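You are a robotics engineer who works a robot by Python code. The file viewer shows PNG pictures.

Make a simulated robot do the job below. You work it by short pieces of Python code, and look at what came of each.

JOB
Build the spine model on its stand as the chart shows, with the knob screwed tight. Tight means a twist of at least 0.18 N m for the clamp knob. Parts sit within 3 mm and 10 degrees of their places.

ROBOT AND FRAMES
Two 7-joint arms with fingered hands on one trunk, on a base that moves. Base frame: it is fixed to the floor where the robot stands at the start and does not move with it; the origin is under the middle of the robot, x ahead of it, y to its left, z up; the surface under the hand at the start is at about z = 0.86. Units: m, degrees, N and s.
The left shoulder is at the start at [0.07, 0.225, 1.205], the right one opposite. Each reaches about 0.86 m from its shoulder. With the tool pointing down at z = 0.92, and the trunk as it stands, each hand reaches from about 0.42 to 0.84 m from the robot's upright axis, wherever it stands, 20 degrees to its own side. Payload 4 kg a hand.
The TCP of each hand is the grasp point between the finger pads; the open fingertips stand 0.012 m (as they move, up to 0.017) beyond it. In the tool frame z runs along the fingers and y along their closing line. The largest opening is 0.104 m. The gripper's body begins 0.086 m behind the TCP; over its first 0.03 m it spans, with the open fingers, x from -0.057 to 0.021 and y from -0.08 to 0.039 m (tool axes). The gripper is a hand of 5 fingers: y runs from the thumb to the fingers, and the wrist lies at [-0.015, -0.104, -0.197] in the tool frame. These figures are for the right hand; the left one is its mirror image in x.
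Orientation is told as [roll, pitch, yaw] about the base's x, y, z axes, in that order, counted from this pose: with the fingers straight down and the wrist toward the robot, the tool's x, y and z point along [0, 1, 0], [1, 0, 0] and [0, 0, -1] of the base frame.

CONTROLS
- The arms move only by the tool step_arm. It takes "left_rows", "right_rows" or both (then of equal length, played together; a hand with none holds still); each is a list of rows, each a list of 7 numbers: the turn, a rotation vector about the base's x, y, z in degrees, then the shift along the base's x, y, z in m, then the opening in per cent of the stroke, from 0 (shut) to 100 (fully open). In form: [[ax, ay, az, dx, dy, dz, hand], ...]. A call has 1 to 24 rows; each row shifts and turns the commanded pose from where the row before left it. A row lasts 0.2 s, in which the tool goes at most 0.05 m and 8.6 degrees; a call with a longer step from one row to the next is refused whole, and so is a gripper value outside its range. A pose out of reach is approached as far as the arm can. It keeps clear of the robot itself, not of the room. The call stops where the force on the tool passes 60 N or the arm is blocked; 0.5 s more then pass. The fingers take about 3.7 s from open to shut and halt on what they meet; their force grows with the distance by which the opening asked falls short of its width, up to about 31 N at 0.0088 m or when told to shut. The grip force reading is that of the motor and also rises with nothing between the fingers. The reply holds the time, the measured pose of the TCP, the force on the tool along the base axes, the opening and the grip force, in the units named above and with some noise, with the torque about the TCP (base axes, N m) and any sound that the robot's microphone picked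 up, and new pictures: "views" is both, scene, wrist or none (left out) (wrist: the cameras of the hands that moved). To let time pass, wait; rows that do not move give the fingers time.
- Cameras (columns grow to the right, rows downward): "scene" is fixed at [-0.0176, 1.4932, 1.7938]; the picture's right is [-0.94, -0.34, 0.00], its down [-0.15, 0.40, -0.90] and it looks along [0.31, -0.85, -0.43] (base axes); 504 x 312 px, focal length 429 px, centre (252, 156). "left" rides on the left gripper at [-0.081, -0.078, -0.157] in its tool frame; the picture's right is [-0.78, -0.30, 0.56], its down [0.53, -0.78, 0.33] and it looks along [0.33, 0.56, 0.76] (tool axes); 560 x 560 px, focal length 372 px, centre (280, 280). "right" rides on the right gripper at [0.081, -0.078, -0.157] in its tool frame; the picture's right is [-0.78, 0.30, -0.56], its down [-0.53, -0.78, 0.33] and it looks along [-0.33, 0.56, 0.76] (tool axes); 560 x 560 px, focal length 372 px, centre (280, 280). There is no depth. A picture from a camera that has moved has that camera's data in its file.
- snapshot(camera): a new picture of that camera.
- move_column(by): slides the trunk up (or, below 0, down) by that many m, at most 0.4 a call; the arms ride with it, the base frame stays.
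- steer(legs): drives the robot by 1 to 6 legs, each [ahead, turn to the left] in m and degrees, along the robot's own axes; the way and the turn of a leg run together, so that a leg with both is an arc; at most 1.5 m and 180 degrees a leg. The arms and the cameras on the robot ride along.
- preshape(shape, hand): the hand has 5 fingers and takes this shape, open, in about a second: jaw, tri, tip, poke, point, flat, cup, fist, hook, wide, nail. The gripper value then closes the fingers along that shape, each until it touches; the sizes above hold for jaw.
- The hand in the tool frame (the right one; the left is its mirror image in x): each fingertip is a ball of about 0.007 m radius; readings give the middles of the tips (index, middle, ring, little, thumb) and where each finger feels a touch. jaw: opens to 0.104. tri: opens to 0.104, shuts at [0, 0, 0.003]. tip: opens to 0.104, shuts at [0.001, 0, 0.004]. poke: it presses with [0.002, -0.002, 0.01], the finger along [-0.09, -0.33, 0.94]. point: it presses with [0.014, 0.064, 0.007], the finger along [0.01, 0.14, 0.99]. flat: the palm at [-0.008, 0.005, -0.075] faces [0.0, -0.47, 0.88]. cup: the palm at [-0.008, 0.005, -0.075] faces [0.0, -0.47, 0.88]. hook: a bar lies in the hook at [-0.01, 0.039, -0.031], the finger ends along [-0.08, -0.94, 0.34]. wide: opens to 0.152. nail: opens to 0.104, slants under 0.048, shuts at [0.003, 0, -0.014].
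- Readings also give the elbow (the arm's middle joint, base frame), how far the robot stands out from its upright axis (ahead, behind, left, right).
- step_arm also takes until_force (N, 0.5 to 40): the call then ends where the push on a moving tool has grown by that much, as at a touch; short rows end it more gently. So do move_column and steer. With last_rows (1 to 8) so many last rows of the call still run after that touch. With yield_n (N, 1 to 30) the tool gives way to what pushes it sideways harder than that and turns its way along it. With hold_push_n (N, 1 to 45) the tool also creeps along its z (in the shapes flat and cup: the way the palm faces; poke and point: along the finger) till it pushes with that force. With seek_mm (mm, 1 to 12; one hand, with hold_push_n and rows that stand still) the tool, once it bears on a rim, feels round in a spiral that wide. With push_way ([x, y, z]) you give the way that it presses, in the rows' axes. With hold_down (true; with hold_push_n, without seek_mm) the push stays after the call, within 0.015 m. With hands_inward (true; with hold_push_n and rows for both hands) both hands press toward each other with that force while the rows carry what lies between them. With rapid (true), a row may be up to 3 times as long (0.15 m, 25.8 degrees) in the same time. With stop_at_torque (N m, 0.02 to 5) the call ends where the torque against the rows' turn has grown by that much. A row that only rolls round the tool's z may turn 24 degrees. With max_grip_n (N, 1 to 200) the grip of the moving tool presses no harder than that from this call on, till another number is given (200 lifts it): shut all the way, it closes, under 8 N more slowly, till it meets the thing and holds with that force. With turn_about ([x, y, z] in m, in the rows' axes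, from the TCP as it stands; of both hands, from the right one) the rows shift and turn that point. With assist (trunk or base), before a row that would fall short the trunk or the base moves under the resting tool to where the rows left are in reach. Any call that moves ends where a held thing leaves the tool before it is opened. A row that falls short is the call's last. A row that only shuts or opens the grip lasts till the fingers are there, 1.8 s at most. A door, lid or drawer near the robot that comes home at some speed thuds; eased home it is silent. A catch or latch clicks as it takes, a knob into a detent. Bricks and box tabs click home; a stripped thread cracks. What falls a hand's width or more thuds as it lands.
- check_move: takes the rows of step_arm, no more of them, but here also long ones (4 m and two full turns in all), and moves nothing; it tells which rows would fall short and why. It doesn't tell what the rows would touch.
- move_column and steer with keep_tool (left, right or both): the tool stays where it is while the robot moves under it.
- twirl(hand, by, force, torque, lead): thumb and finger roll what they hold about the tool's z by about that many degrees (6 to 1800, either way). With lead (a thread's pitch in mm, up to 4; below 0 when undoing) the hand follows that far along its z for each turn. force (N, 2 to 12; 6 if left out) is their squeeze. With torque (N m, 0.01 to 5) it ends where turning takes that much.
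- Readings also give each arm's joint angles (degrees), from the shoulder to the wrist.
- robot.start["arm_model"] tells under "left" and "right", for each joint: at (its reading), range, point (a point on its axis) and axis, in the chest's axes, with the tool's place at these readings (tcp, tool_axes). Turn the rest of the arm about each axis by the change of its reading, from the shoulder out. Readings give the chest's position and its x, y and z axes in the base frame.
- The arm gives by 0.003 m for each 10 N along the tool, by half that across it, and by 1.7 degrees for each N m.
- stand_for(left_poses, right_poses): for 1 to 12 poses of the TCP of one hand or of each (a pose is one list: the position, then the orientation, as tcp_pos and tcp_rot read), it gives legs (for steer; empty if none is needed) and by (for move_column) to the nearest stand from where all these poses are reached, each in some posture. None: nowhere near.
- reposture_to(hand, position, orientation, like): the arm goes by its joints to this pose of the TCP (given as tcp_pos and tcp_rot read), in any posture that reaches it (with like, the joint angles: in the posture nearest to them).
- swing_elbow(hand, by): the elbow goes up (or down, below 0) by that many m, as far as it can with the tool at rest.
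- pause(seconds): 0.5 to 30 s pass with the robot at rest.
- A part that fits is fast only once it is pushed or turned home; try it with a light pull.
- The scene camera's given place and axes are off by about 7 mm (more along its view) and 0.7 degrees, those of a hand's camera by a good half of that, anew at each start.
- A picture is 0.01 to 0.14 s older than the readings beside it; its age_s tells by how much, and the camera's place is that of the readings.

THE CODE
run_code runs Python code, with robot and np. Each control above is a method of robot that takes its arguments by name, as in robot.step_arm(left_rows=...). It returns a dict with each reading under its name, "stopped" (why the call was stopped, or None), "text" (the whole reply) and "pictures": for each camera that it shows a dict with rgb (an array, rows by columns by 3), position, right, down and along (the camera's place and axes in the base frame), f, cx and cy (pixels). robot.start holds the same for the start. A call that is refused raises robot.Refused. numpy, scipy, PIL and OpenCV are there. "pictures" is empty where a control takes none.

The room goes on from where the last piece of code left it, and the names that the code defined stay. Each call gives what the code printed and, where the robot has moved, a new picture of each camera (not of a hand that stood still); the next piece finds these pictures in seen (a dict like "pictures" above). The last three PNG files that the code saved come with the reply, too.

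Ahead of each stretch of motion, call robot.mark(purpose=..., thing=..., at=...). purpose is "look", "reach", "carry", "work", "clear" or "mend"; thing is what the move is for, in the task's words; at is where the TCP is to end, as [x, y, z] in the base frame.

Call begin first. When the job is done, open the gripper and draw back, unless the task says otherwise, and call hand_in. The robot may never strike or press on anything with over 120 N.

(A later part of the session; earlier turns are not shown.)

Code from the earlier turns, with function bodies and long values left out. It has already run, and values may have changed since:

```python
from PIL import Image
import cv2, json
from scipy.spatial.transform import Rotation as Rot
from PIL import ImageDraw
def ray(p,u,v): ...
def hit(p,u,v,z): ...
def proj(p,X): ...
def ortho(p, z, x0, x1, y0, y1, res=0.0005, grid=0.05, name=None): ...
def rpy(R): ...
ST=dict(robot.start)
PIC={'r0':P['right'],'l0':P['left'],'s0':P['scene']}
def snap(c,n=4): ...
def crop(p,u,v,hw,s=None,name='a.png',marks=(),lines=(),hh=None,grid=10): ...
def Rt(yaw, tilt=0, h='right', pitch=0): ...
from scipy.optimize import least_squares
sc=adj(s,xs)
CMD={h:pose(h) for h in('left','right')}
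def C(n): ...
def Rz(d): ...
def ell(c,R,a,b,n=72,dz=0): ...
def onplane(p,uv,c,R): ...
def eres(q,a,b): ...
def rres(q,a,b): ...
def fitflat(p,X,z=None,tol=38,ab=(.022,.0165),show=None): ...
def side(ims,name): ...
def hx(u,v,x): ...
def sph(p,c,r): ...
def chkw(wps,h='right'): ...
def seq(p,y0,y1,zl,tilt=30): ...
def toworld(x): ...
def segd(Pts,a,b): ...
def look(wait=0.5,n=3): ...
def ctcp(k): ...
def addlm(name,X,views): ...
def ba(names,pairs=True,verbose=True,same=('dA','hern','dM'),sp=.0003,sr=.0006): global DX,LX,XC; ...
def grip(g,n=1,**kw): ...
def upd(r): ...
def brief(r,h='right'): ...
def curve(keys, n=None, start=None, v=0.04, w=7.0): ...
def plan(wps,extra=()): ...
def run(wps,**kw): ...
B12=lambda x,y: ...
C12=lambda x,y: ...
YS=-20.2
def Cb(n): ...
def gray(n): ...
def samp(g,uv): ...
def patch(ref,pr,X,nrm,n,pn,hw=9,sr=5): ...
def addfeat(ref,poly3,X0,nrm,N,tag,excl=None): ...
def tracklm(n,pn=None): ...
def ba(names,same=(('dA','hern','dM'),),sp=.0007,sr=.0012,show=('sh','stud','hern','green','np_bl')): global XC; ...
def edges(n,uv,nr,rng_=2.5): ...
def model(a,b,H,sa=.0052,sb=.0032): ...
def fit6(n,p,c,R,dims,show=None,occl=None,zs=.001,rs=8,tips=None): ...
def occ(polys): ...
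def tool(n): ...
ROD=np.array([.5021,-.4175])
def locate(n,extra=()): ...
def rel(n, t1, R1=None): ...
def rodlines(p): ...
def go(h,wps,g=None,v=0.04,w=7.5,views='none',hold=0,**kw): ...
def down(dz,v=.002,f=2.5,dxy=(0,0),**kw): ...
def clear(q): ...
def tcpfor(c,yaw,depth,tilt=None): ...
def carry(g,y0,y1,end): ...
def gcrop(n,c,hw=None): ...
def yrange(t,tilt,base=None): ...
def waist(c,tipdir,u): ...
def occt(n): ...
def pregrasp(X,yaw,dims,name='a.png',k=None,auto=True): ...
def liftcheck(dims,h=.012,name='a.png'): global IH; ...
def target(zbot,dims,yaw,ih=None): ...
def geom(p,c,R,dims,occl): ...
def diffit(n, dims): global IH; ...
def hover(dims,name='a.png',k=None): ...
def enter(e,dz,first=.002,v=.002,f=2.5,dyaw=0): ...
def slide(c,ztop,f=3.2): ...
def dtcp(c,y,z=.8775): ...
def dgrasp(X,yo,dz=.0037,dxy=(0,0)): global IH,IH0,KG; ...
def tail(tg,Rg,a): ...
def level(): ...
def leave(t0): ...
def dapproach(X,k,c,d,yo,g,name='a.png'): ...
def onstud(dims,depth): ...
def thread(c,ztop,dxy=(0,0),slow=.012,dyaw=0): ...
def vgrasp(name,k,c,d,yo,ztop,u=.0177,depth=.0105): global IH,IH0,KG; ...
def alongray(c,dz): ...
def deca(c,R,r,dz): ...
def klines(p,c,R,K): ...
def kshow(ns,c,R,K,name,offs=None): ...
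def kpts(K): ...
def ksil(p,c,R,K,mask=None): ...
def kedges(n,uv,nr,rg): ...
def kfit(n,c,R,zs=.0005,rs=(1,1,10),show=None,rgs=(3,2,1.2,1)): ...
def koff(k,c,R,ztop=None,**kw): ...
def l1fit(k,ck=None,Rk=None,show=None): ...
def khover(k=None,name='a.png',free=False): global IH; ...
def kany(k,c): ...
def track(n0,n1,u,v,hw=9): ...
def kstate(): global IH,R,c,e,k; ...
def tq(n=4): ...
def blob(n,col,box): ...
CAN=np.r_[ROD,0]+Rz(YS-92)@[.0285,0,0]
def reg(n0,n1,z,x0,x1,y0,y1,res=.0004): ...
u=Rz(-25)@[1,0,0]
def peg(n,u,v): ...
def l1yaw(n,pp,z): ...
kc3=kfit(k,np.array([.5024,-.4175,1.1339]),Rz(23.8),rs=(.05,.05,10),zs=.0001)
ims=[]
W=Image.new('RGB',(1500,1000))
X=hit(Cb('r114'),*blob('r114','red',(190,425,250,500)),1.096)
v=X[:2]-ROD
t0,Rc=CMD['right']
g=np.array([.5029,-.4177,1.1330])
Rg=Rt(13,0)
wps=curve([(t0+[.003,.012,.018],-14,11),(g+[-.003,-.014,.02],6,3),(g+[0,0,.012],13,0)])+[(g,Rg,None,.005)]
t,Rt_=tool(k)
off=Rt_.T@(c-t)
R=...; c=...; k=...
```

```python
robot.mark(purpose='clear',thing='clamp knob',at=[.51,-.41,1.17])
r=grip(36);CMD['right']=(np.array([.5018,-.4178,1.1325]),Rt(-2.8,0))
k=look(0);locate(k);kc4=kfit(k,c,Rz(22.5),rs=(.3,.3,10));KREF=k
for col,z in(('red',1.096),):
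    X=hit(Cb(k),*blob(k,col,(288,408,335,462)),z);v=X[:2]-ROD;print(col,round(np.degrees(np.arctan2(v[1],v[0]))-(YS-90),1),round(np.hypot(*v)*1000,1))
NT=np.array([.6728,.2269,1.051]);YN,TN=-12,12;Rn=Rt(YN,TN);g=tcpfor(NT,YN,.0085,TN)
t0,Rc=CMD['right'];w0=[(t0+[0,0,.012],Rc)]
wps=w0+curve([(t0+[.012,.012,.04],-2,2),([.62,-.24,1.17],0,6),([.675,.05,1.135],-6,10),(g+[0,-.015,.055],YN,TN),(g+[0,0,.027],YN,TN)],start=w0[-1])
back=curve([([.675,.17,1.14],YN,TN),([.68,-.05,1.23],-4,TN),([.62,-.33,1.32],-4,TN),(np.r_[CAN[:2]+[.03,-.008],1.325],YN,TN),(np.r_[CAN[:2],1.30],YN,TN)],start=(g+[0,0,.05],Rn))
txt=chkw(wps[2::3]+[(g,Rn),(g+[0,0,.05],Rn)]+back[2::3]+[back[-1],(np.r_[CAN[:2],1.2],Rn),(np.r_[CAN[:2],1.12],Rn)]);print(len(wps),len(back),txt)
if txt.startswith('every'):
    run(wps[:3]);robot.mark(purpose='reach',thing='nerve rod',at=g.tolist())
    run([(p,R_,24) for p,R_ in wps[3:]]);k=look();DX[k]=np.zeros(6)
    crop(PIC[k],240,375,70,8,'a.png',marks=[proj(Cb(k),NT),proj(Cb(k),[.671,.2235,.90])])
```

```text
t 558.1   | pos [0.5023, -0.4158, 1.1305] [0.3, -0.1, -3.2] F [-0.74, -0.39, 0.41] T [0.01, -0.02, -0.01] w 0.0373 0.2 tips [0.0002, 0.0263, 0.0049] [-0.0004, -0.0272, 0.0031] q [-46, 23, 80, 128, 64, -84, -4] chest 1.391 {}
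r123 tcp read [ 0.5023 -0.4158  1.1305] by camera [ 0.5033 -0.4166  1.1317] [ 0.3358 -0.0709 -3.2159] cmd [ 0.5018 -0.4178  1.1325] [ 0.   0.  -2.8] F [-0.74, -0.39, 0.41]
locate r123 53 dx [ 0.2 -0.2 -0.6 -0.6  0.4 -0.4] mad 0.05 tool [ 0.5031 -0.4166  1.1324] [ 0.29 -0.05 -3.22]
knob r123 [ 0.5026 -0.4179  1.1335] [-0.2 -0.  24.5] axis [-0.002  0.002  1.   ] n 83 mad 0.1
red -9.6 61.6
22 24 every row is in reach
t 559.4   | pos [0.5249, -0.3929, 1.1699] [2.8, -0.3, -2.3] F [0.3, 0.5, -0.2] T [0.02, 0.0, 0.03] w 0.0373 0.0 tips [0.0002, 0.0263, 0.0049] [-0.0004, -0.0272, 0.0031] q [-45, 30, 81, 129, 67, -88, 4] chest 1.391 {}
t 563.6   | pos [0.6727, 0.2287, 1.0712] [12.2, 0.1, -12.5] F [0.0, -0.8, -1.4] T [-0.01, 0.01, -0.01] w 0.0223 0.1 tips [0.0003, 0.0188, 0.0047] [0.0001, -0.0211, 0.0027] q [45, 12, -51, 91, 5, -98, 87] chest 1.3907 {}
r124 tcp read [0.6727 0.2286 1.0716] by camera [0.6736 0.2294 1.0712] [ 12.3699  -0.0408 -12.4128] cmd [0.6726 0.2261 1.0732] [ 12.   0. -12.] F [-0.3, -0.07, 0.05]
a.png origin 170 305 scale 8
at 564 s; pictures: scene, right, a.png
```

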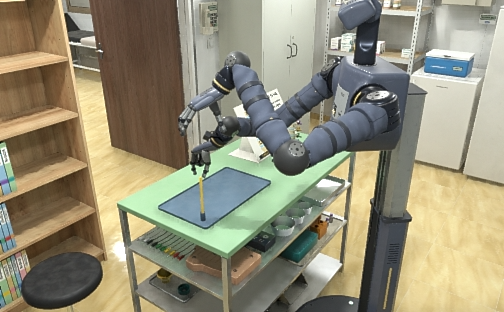

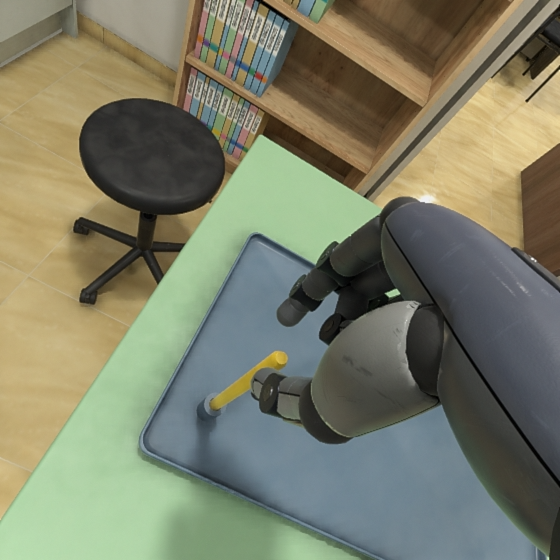

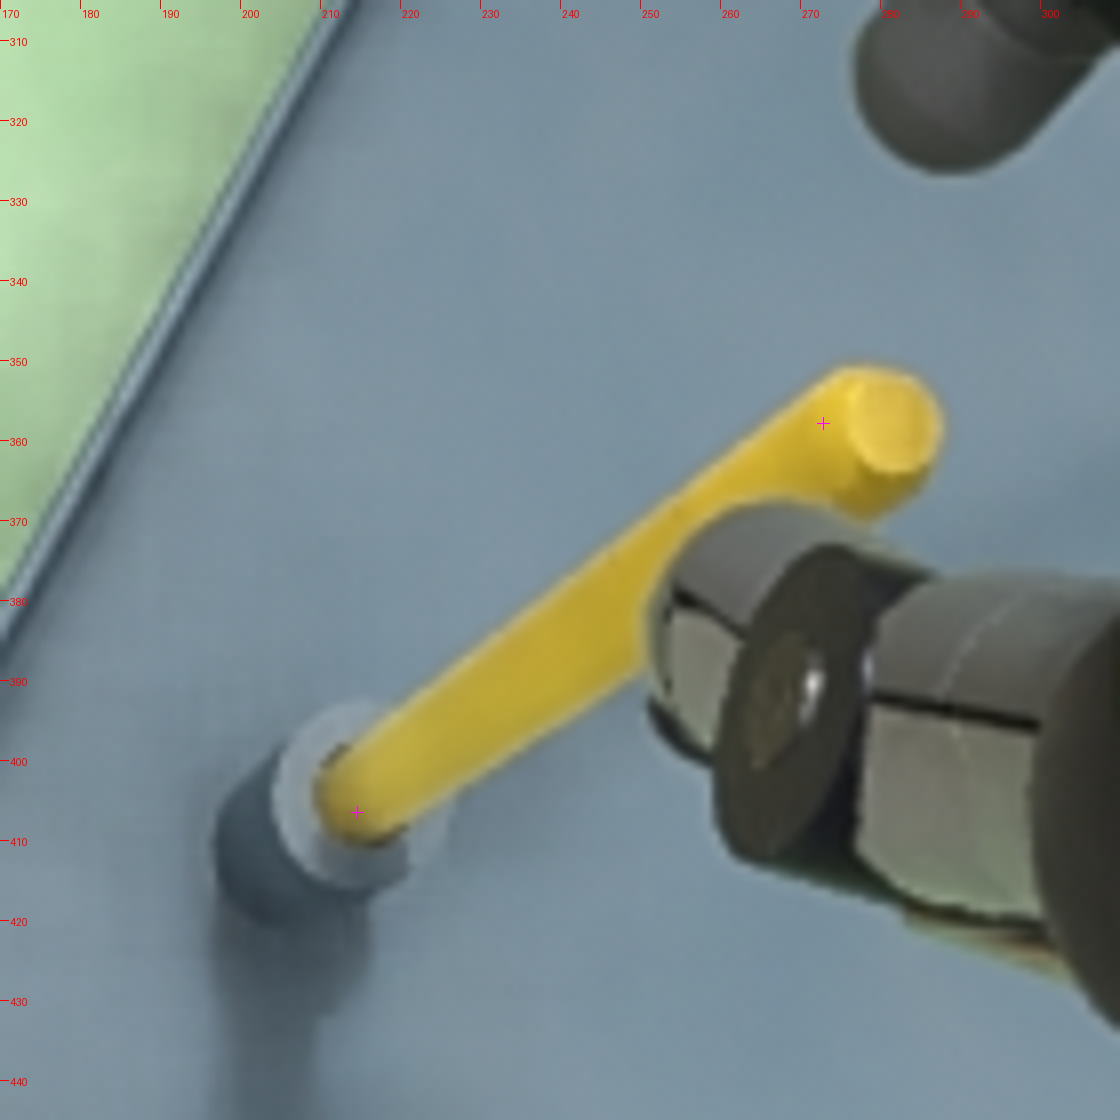

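```python
ims=[];L=[]
for n in PIC:
    if n[0]=='r' and n[1:].isdigit():
        p=Cb(n);uv=proj(p,NT);dd=(NT-p['position'])@p['along']
        if dd>0 and 8<uv[0]<552 and 8<uv[1]<552 and dd<.7 and not(uv[0]>300 and 200<uv[1]<450):L.append((dd,n,uv))
L.sort(key=lambda a:a[0]);o,dv=ray(Cb('r124'),281.3,358)
line=np.array([hit(Cb('r124'),281.3,358,z) for z in(1.045,1.05,1.055,1.06,1.065)]);print(line)
for dd,n,uv in L[:11]:
    im=crop(PIC[n],*uv,20,9,None,marks=proj(Cb(n),line));ImageDraw.Draw(im).text((150,340),n+' %.2f'%dd,fill=(255,0,0));ims.append(im)
s=snap('scene');ims.append(crop(s,*proj(sc,NT),10,18,None,marks=proj(sc,line)))
W=Image.new('RGB',(1440,1080))
for i,im in enumerate(ims):W.paste(im,(i%4*360,i//4*360))
W.save('a.png')
```

```text
[[0.676  0.2198 1.045 ]
 [0.6742 0.2217 1.05  ]
 [0.6724 0.2235 1.055 ]
 [0.6706 0.2254 1.06  ]
 [0.6688 0.2272 1.065 ]]
at 564 s; pictures: a.png
```

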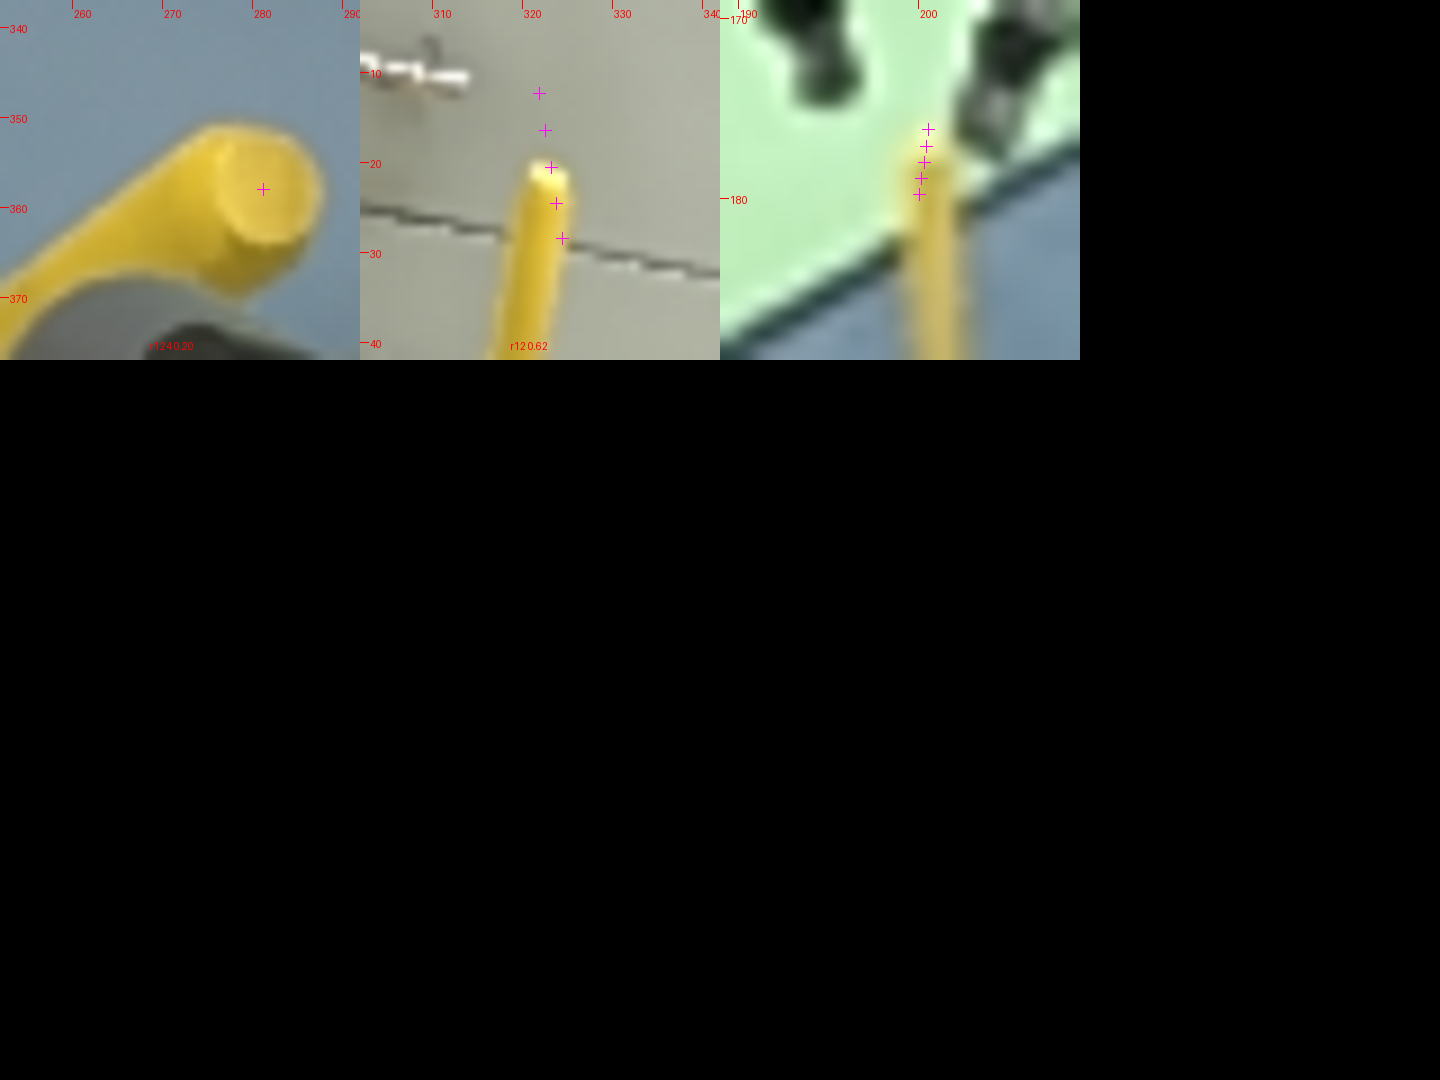

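```python
NT=np.array([.6725,.2234,1.0545]);g=tcpfor(NT,YN,.0105,TN)+Rz(YN)@[.001,0,0]+[-.0005,-.0012,.0005]
r=go('right',[(g+[0,0,.017],None,None,.006),(g,None,None,.005)],until_force=2.5)
k=look();DX[k]=np.zeros(6);t,Rt_=tool(k);pp=t+Rt_@[0,-.001,.0036];print(pp)
crop(PIC[k],275,345,40,14,'a.png',marks=[proj(Cb(k),NT)],lines=[proj(Cb(k),ell(np.r_[pp[:2],NT[2]],np.eye(3),.003,.003))])
```

```text
t 565.8   | pos [0.6721, 0.222, 1.0462] [12.3, 0.0, -12.5] F [0.3, -0.9, -0.4] T [-0.01, 0.0, 0.02] w 0.0223 0.2 tips [0.0003, 0.0188, 0.0047] [0.0001, -0.0211, 0.0027] q [42, 13, -51, 90, 4, -95, 88] chest 1.3907 {}
r125 tcp read [0.6725 0.2222 1.0461] by camera [0.6731 0.2218 1.047 ] [ 12.2646   0.0234 -12.4655] cmd [0.6728 0.2212 1.0482] [ 12.   0. -12.] F [-0.18, 0.27, -0.31]
[0.6723 0.2227 1.0434]
a.png origin 235 305 scale 14
at 566 s; pictures: scene, right, a.png
```

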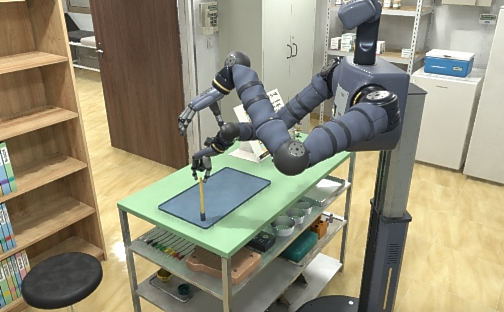

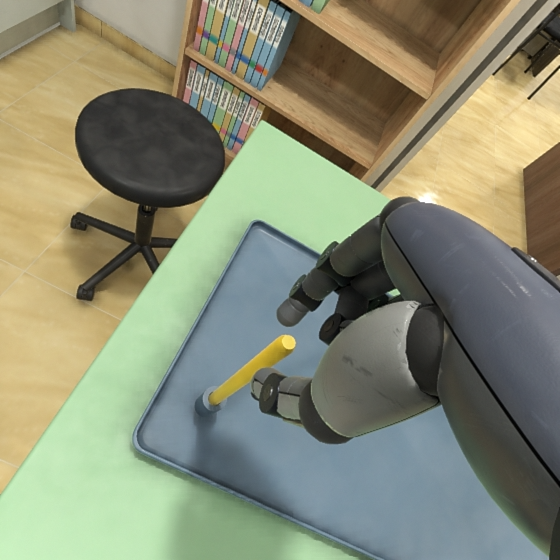

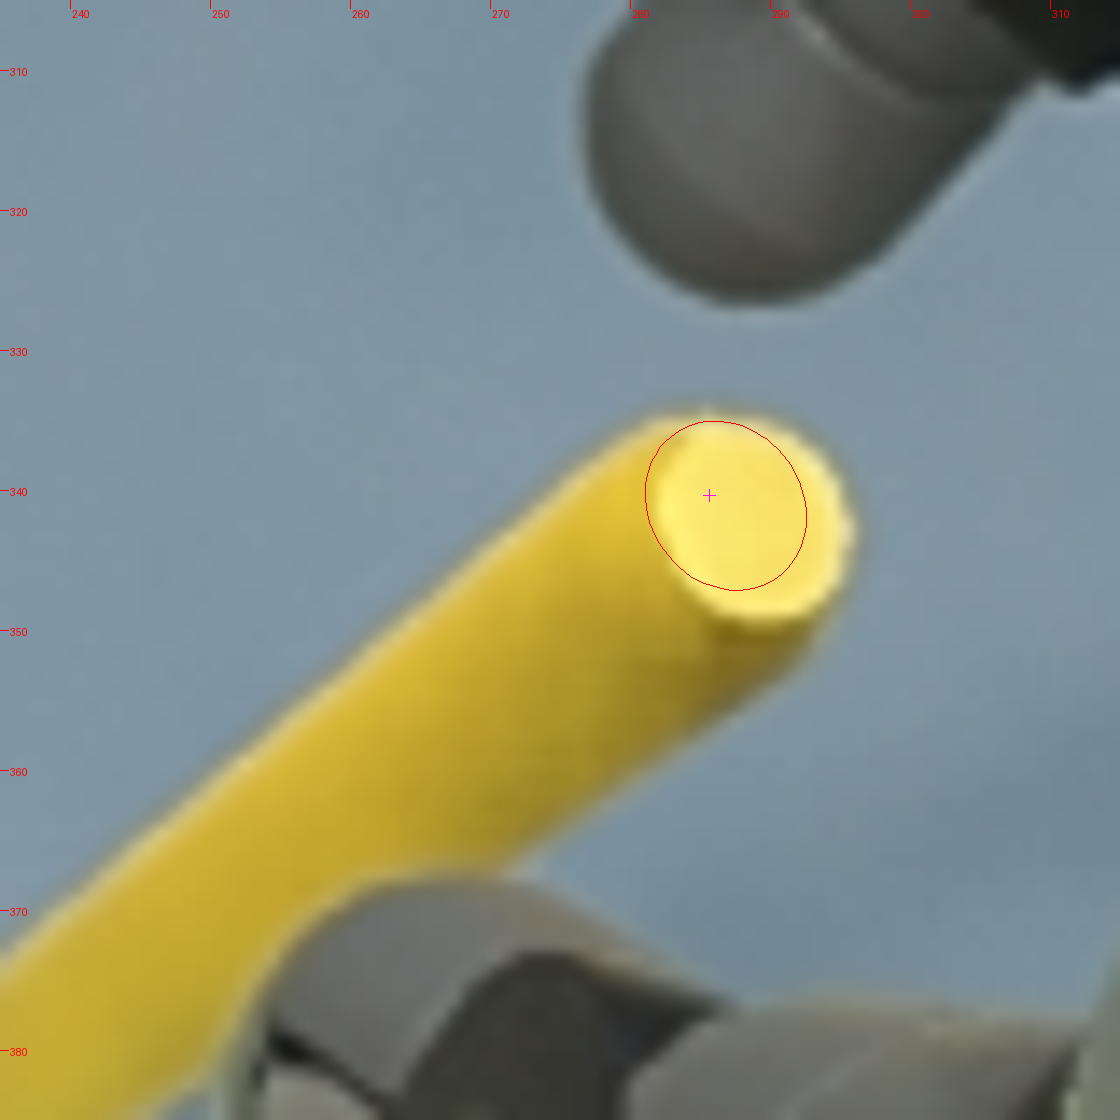

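```python
r=grip(0,2,max_grip_n=7.9);KG=look(0);DX[KG]=np.zeros(6)
tc=ST.get('right_touch')
if tc and tc[0] and tc[4] and .005<ST['right_grip_width']<.013:
    robot.mark(purpose='carry',thing='nerve rod',at=[*map(float,CAN[:2]),1.121])
    t0=CMD['right'][0];r=go('right',[(t0+[0,0,.003],None,None,.003),(t0+[0,0,.052],None,None,.005)],until_force=3)
k=look();DX[k]=np.zeros(6);brief(ST)
side([crop(PIC[n],250,370,65,5,None) for n in(KG,k)],'a.png')
s=snap('scene');crop(s,202,190,40,12,'b.png',marks=[proj(sc,NT+[0,0,.052]),proj(sc,NT+[0,0,.052-.19])])
```

```text
t 568.0   | pos [0.6725, 0.2222, 1.0461] [12.3, 0.0, -12.5] F [-0.12, 0.01, 0.12] T [0.05, -0.02, -0.01] w 0.0014 4.1 tips [0.0008, 0.0073, 0.0049] [0.0007, -0.0128, 0.0033] q [42, 13, -51, 90, 4, -95, 88] chest 1.3907 {'right_touch': [[0.0002, 0.0024, 0.0055], None, None, None, [-0.0015, -0.0066, 0.0029]]}
r126 tcp read [0.6725 0.2222 1.0461] by camera [0.6732 0.2219 1.0469] [ 12.2703   0.005  -12.4675] cmd [0.6728 0.2212 1.0482] [ 12.   0. -12.] F [-0.12, 0.01, 0.12]
r127 tcp read [0.6725 0.2222 1.0461] by camera [0.6731 0.2218 1.0469] [ 12.2687   0.0194 -12.4632] cmd [0.6728 0.2212 1.0482] [ 12.   0. -12.] F [-0.23, -0.03, -0.2]
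t 568.5   | pos [0.6725, 0.2222, 1.0461] [12.3, 0.0, -12.5] F [-0.23, -0.03, -0.2] T [-0.01, 0.01, 0.0] w 0.002 3.8 tips [0.0008, 0.0073, 0.0049] [0.0007, -0.0128, 0.0033] q [42, 13, -51, 90, 4, -95, 88] chest 1.3907 {'right_touch': [[0.0006, 0.0015, 0.0031], None, None, None, [-0.0003, -0.0071, 0.0026]]}
b.png origin 162 150 scale 12
at 569 s; pictures: scene, right, a.png, b.png
```

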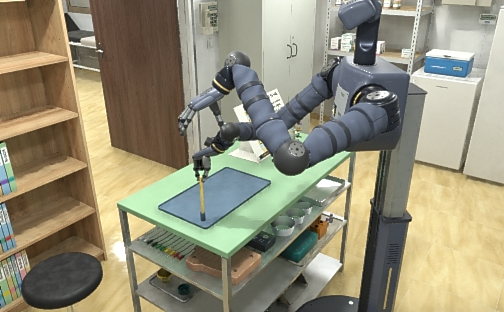

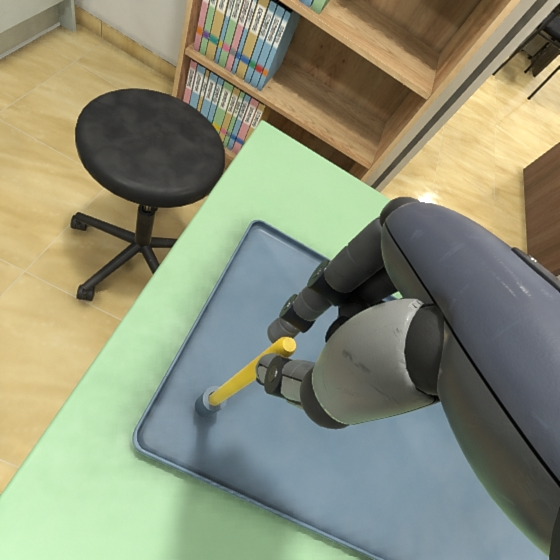

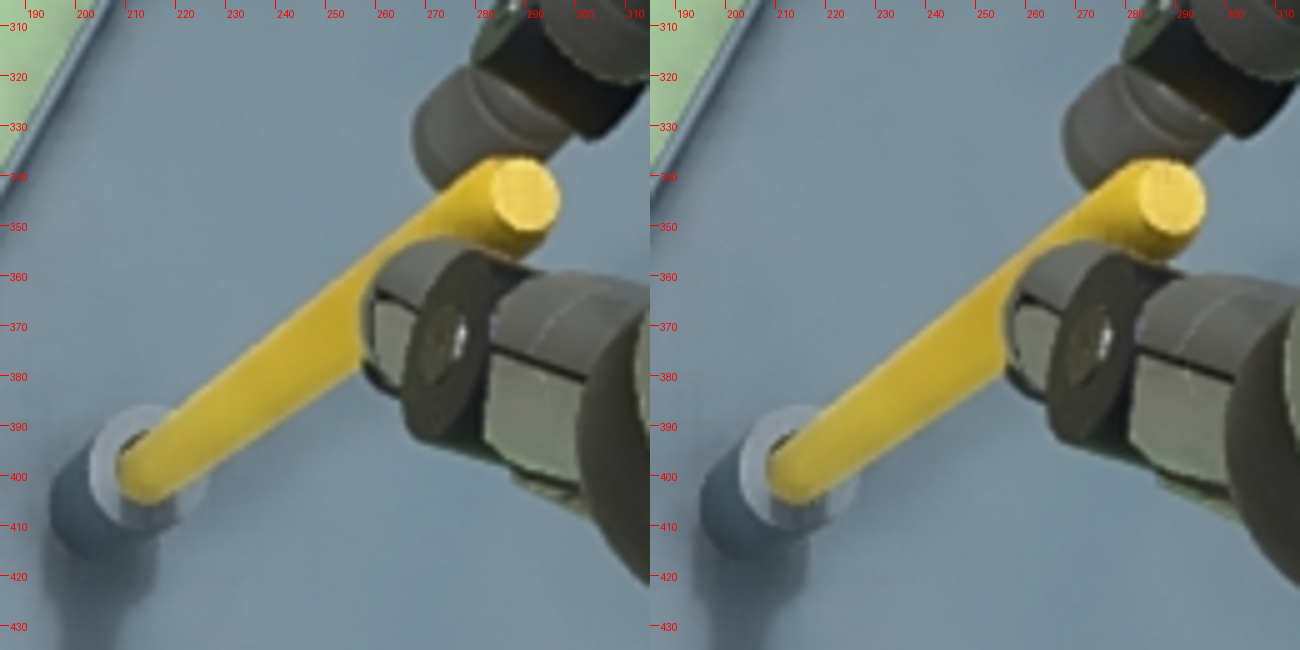

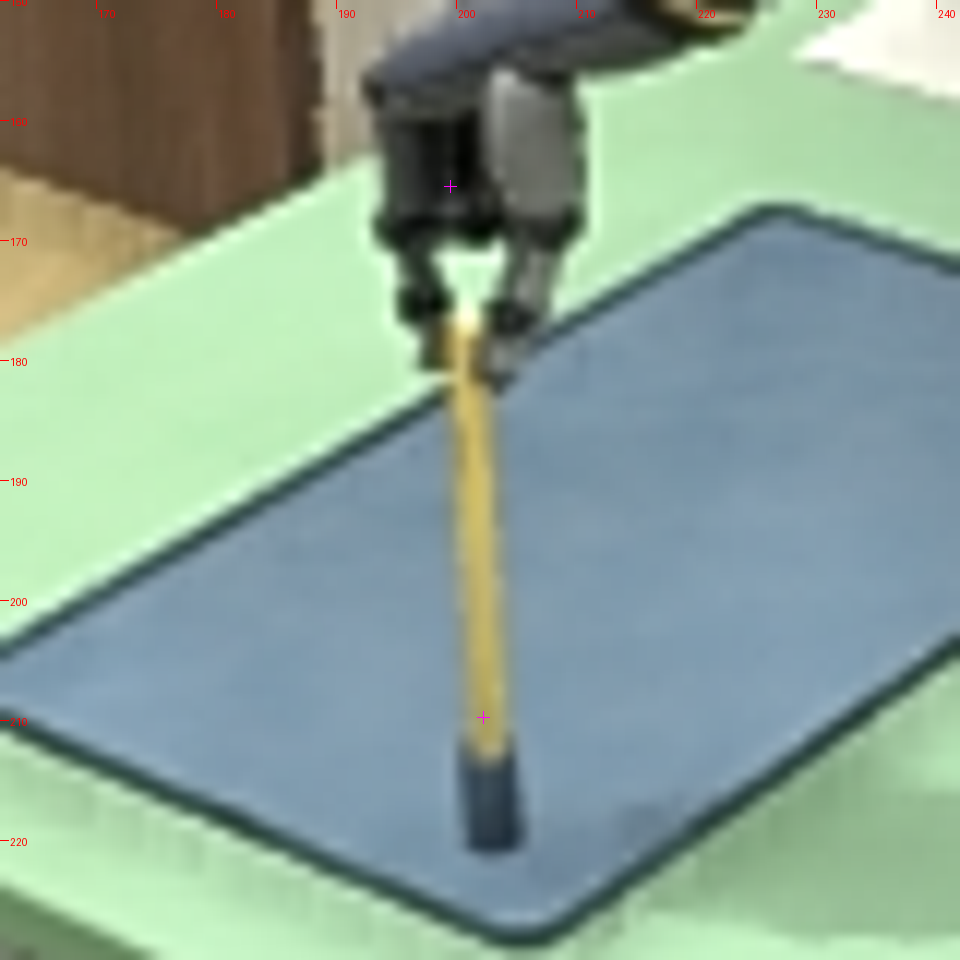

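```python
robot.mark(purpose='carry',thing='nerve rod',at=[*map(float,CAN[:2]),1.121])
t0=CMD['right'][0];r=go('right',[(t0+[0,0,.003],None,None,.003),(t0+[0,0,.056],None,None,.005)],until_force=3)
k=look();DX[k]=np.zeros(6);brief(ST)
side([crop(PIC[n],250,370,65,5,None) for n in(KG,k)],'a.png')
s=snap('scene',6);dz=tool(k)[0]-tool(KG)[0];print(dz);crop(s,202,190,40,12,'b.png',marks=[proj(sc,NT+dz),proj(sc,NT+dz-[0,0,.19]),proj(sc,NT+dz-[0,0,.18])])
```

```text
t 571.3   | pos [0.6752, 0.2221, 1.1026] [12.3, 0.0, -12.5] F [0.0, -1.0, 0.2] T [-0.02, -0.01, 0.03] w 0.0025 3.4 tips [0.0013, 0.0078, 0.0056] [0.0009, -0.014, 0.0029] q [47, 12, -49, 94, 7, -102, 86] chest 1.391 {'right_touch': [[0.0009, 0.0035, 0.0039], None, None, None, [-0.0018, -0.0064, 0.0037]]}
r128 tcp read [0.6751 0.2221 1.1022] by camera [0.6737 0.2229 1.1033] [ 12.3459  -0.0496 -12.5067] cmd [0.6728 0.2212 1.1042] [ 12.   0. -12.] F [-0.22, 0.02, -0.04]
t 571.8   | pos [0.6751, 0.2221, 1.1022] [12.3, 0.0, -12.5] F [-0.22, 0.02, -0.04] T [0.01, -0.02, 0.01] w 0.0025 3.6 tips [0.0013, 0.0078, 0.0056] [0.0009, -0.014, 0.0029] q [47, 12, -49, 94, 7, -102, 86] chest 1.391 {'right_touch': [[0.0002, 0.0036, 0.0047], None, None, None, [-0.001, -0.0062, 0.0028]]}
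[0.0006 0.001  0.0564]
b.png origin 162 150 scale 12
at 572 s; pictures: scene, right, a.png, b.png
```

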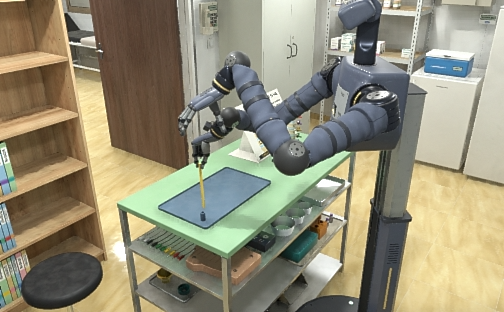

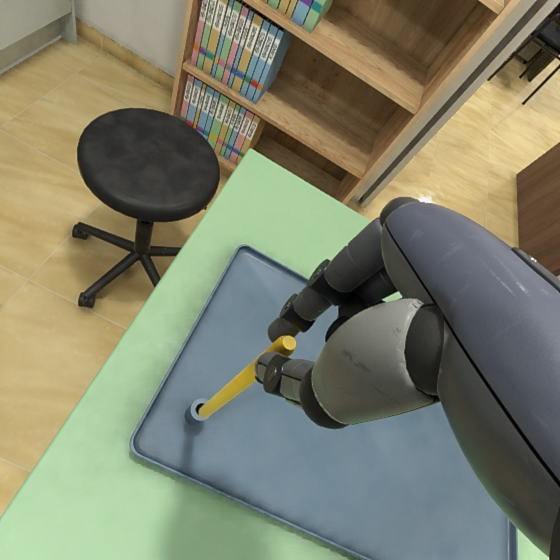

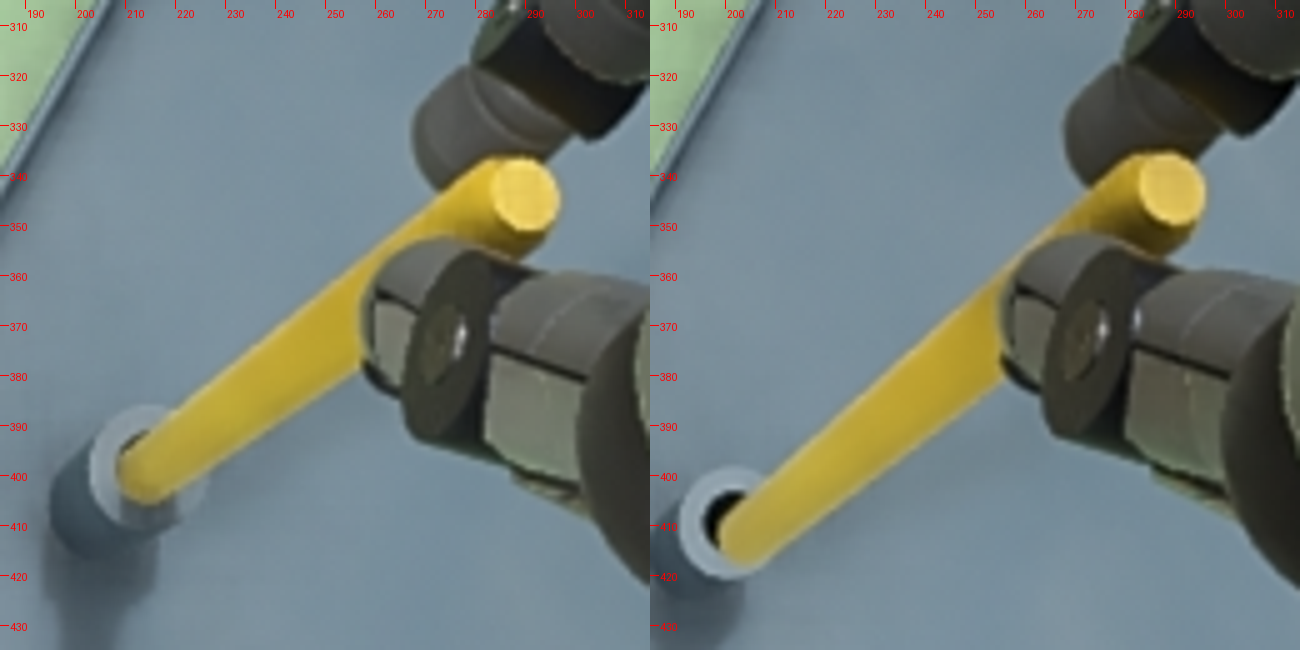

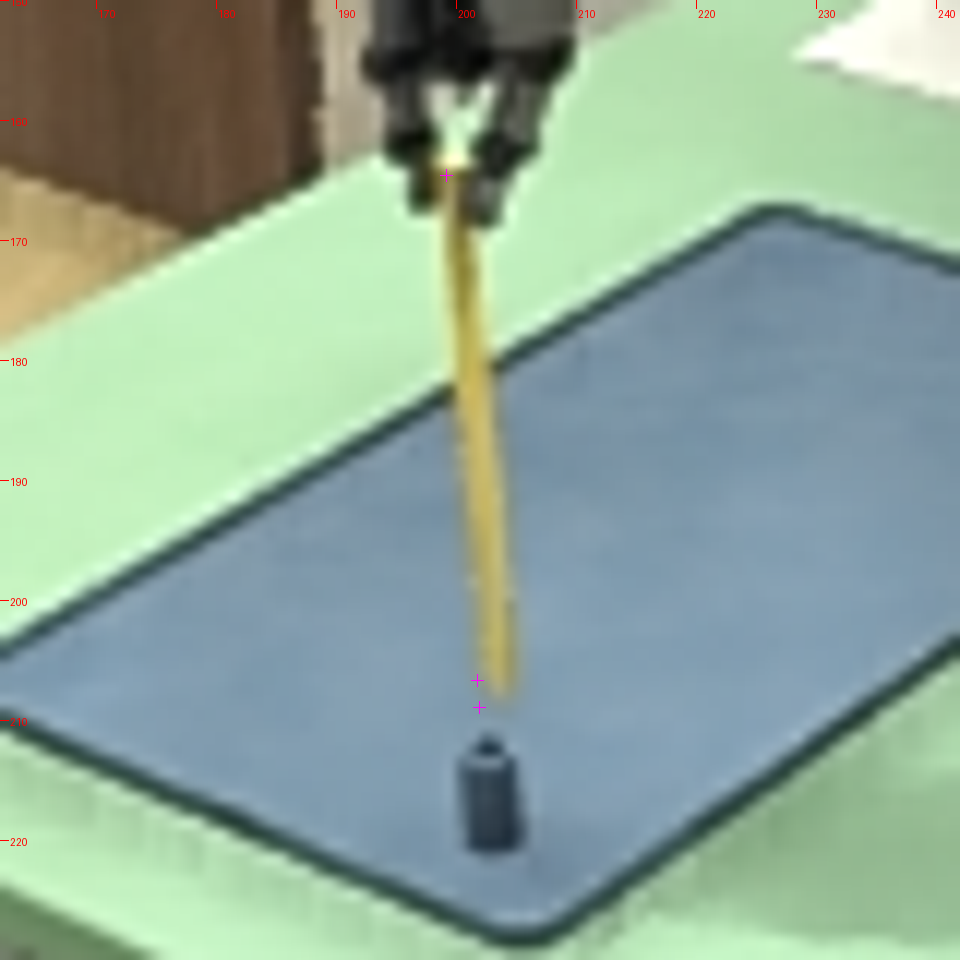

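```python
def circ(n,u,v,r,a0=0,a1=360):
    a=np.radians(np.linspace(a0,a1,30));nr=np.c_[np.cos(a),np.sin(a)];x=np.array([u,v,r],float)
    for it in range(3):
        uv=x[:2]+x[2]*nr;off,ok=edges(n,uv,nr,2 if it==0 else 1.);so=least_squares(lambda d:np.r_[(nr@d[:2]+d[2]-off)[ok],(x[2]+d[2]-r)*2],np.zeros(3),loss='cauchy',f_scale=.5);x=x+so.x
    return x
t,Rt_=tool(KG);TOPT=Rt_.T@(hit(Cb(KG),289.8,343.8,1.0555)-t);print(TOPT);TOPD=np.linalg.norm(t+Rt_@TOPT-Cb(KG)['position'])
def nerve(n,top,bot):
    p=Cb(n);o,d=ray(p,*top);T=o+d/np.linalg.norm(d)*TOPD
    o,d=ray(p,*bot);d=d/np.linalg.norm(d);b=d@(T-o);s=b+np.sqrt(b*b-(T-o)@(T-o)+.1875**2);B=o+s*d;ax=(T-B)/.1875;B=T-ax*.19
    print('top',T,'bottom',B,'lean deg',np.degrees(ax[:2]).round(2));return T,B,ax
b=circ(k,204,413,5.2,60,225);print(b)
T,B,ax=nerve(k,(289,343),b[:2])
ims=[]
for n in('r117','r119','r95'):
    z=1.097 if n!='r95' else 1.063
    I=ortho(Cb(n),z,.455,.525,-.48,-.41,.00014,grid=.01);D=ImageDraw.Draw(I)
    for cc in (np.r_[ROD,0]+Rz(YS-93.5)@[.0272,0,0],):
        q=ell(cc,np.eye(3),.005,.005);D.line([((-.41-b_)/.00014,(.525-a_)/.00014) for a_,b_,_ in q],fill=(0,0,255))
    ims.append(I)
side(ims,'a.png');print(cc)
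```

```text
[ 0.0011 -0.0022 -0.0086]
[205.2099 411.8848   6.4834]
top [0.6718 0.2231 1.1119] bottom [0.6667 0.2229 0.9219] lean deg [1.54 0.07]
[ 0.4912 -0.4424  0.    ]
at 572 s; pictures: a.png
```

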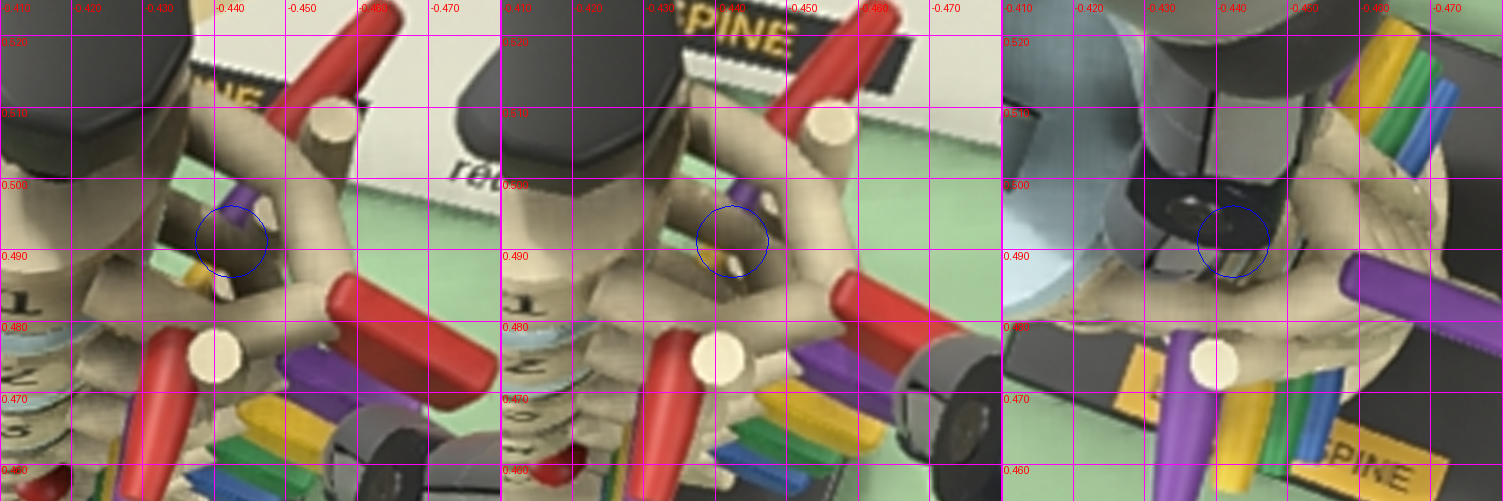

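```python
def nerve(n,top=(289,343),bot=None,show='a.png'):
    p=Cb(n);im=PIC[n]['rgb'].astype('f')
    tp=circ(n,*top,7.5,-100,60)[:2];o,d=ray(p,*tp);T=o+d/np.linalg.norm(d)*TOPD
    if bot is None:
        m=((im[...,0]>1.6*im[...,2])&(im[...,1]>1.45*im[...,2])&(im[...,0]>100)).astype('uint8');nn,lab=cv2.connectedComponents(m);ys,xs=np.nonzero(lab==np.bincount(lab[368:385,240:256][m[368:385,240:256]>0]).argmax())
        i=np.argmax(np.hypot(xs-tp[0],ys-tp[1]));e_=np.array([xs[i],ys[i]])+.5;dr=(e_-tp)/np.linalg.norm(e_-tp);bot=e_-dr*5
    b=circ(n,*bot,5.6,65,220);dr=(b[:2]-tp)/np.linalg.norm(b[:2]-tp);bt=b[:2]+dr*(b[2]-4.7)
    o,d=ray(p,*bt);d=d/np.linalg.norm(d);b_=d@(T-o);s=b_+np.sqrt(b_*b_-(T-o)@(T-o)+.19**2);B=o+s*d;ax=(T-B)/.19
    print('px',tp.round(1),bt.round(1),'top',T,'bottom',B,'lean deg',np.degrees(ax[:2]).round(2),'bottom-canal mm',((B[:2]-CC)*1000).round(1))
    if show:crop(PIC[n],235,390,70,7,show,marks=[tp,bt],lines=[proj(p,ell(np.r_[CC,z],np.eye(3),.005,.005)) for z in(1.097,)])
    return T,B,ax
CC=(np.r_[ROD,0]+Rz(YS-91.5)@[.0268,0,0])[:2];print(CC)
T,B,ax=nerve(k,show=None)
def plumb(k,T,B,ax,zb,gain=1):
    t,Rt_=tool(k);t0,Rc=CMD['right'];dR=Rot.from_rotvec(np.cross(ax,[0,0,1])*gain).as_matrix()
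    return np.r_[CC,zb]-dR@(B-t),dR@Rc,t-t0
tg,Rg,lag=plumb(k,T,B,ax,1.138);e=rpy(Rg);print(tg,e);a=np.array([.018,-.002,.012])
t0=CMD['right'][0]
wps=[(t0+[0,-.002,.004],CMD['right'][1]),(t0+[0,-.009,.012],CMD['right'][1])]
wps+=curve([([.675,.15,1.15],YN,TN),([.675,-.05,1.24],-6,TN),([.615,-.33,1.335],-5,TN,e[1]),(tg+a,e[2],e[0],e[1])],start=wps[-1],n=21)+[(tg+a*.5,Rg)]
wps+=[(tg+a*s,Rg) for s in(.35,.15,0)]
plan(wps,[(tg-[0,0,.1],Rg),(tg-[0,0,.205],Rg)])
if chkw(wps[1::2]+[(tg,Rg),(tg-[0,0,.205],Rg)]).startswith('every'):
    r=run(wps);k=look(1.0);locate(k);T,B,ax=nerve(k)
```

```text
[ 0.4922 -0.4424]
px [288.5 343.3] [201.4 411.7] top [0.6717 0.2233 1.1117] bottom [0.6668 0.2258 0.9218] lean deg [ 1.46 -0.76] bottom-canal mm [174.6 668.2]
[ 0.4945 -0.4429  1.3196] [ 11.5576  -1.587  -11.9939]
rows 27 ok True end [-32.  18.  86. 120.  64. -91.  -8.] margin [26. 36. 38. 15. 84.  1. 87.] {'rod': 0.088, 'chart': 0.255, 'nerve': 0.167, 'cam': 0.141, 'h_rod': 0.028, 'h_chart': 0.192, 'h_nerve': 0.046}
every row is in reach
t 578.1   | pos [0.4946, -0.4425, 1.317] [11.8, -1.3, -12.4] F [-0.4, 0.6, -0.1] T [-0.01, -0.01, -0.03] w 0.0032 3.4 tips [0.0021, 0.0078, 0.0044] [-0.0007, -0.0124, 0.0033] q [-49, 44, 111, 118, 84, -106, 16] chest 1.3918 {'right_touch': [[0.0006, 0.0034, 0.0042], None, None, None, [-0.0007, -0.007, 0.0028]]}
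r129 tcp read [ 0.4948 -0.4423  1.3171] by camera [ 0.4958 -0.4425  1.3195] [ 11.7401  -1.3671 -12.3652] cmd [ 0.4945 -0.4429  1.3196] [ 11.5576  -1.587  -11.9939] F [0.05, 0.3, -0.04]
locate r129 55 dx [-0.9  0.2 -0.4  0.1 -0.7  0.8] mad 0.08 tool [ 0.4954 -0.4415  1.3194] [ 11.8   -1.36 -12.38]
px [289.6 343.7] [202.5 409.5] top [ 0.493  -0.4415  1.3279] bottom [ 0.494  -0.4418  1.1379] lean deg [-0.32  0.09] bottom-canal mm [1.8 0.6]
a.png origin 165 320 scale 7
at 579 s; pictures: scene, right, a.png
```

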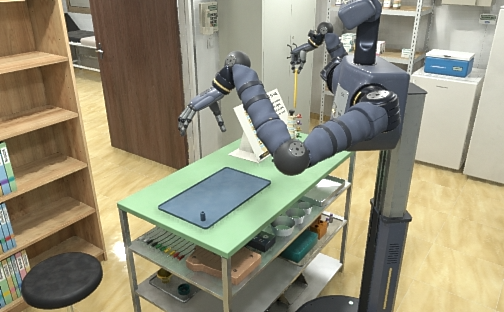

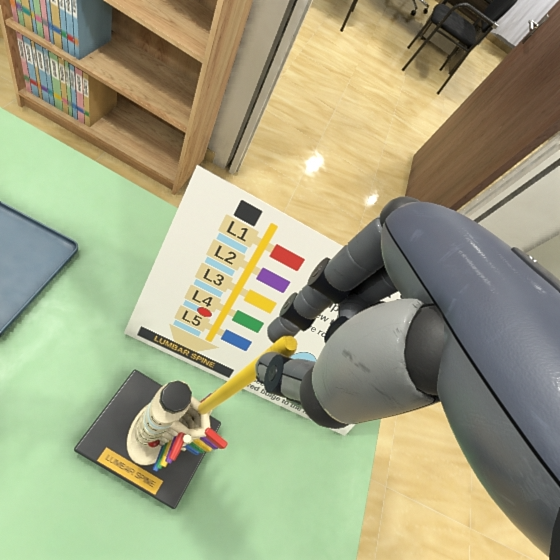

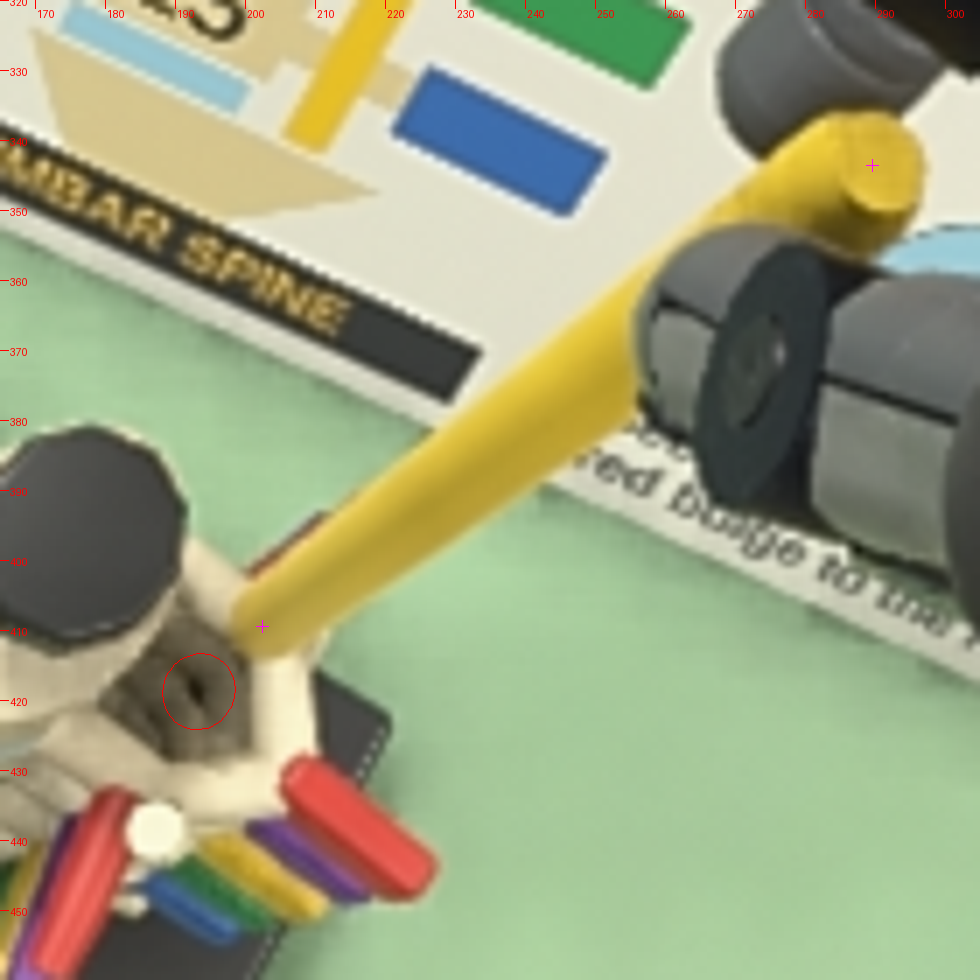

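```python
t0=CMD['right'][0]+[-.0016,.0001,0]
r=go('right',[(t0-[0,0,.004],None,None,.003),(t0-[0,0,.05],None,None,.005)],until_force=2.2)
k=look();locate(k);T,B,ax=nerve(k,bot=(203,410))
```

```text
t 581.9   | pos [0.4909, -0.4431, 1.2674] [11.9, -1.3, -12.4] F [-0.1, -2.1, -0.5] T [-0.01, -0.01, -0.01] w 0.0032 3.6 tips [0.0021, 0.0078, 0.0044] [-0.0007, -0.0124, 0.0033] q [-46, 36, 104, 121, 81, -101, 11] chest 1.3918 {'right_touch': [[-0.0005, 0.0031, 0.0043], None, None, None, [-0.001, -0.0074, 0.0033]]}
r130 tcp read [ 0.4911 -0.4431  1.2676] by camera [ 0.4918 -0.4422  1.2679] [ 11.9391  -1.425  -12.4181] cmd [ 0.4929 -0.4428  1.2696] [ 11.5576  -1.587  -11.9939] F [-0.13, 0.39, -0.23]
locate r130 55 dx [-0.2 -0.2 -0.7  0.1  0.8 -1.5] mad 0.07 tool [ 0.4916 -0.4419  1.2686] [ 11.86  -1.44 -12.37]
px [289.6 343.8] [202.3 412.8] top [ 0.4891 -0.442   1.2771] bottom [ 0.4878 -0.4425  1.0871] lean deg [0.4  0.16] bottom-canal mm [-4.4 -0.1]
a.png origin 165 320 scale 7
at 582 s; pictures: scene, right, a.png
```

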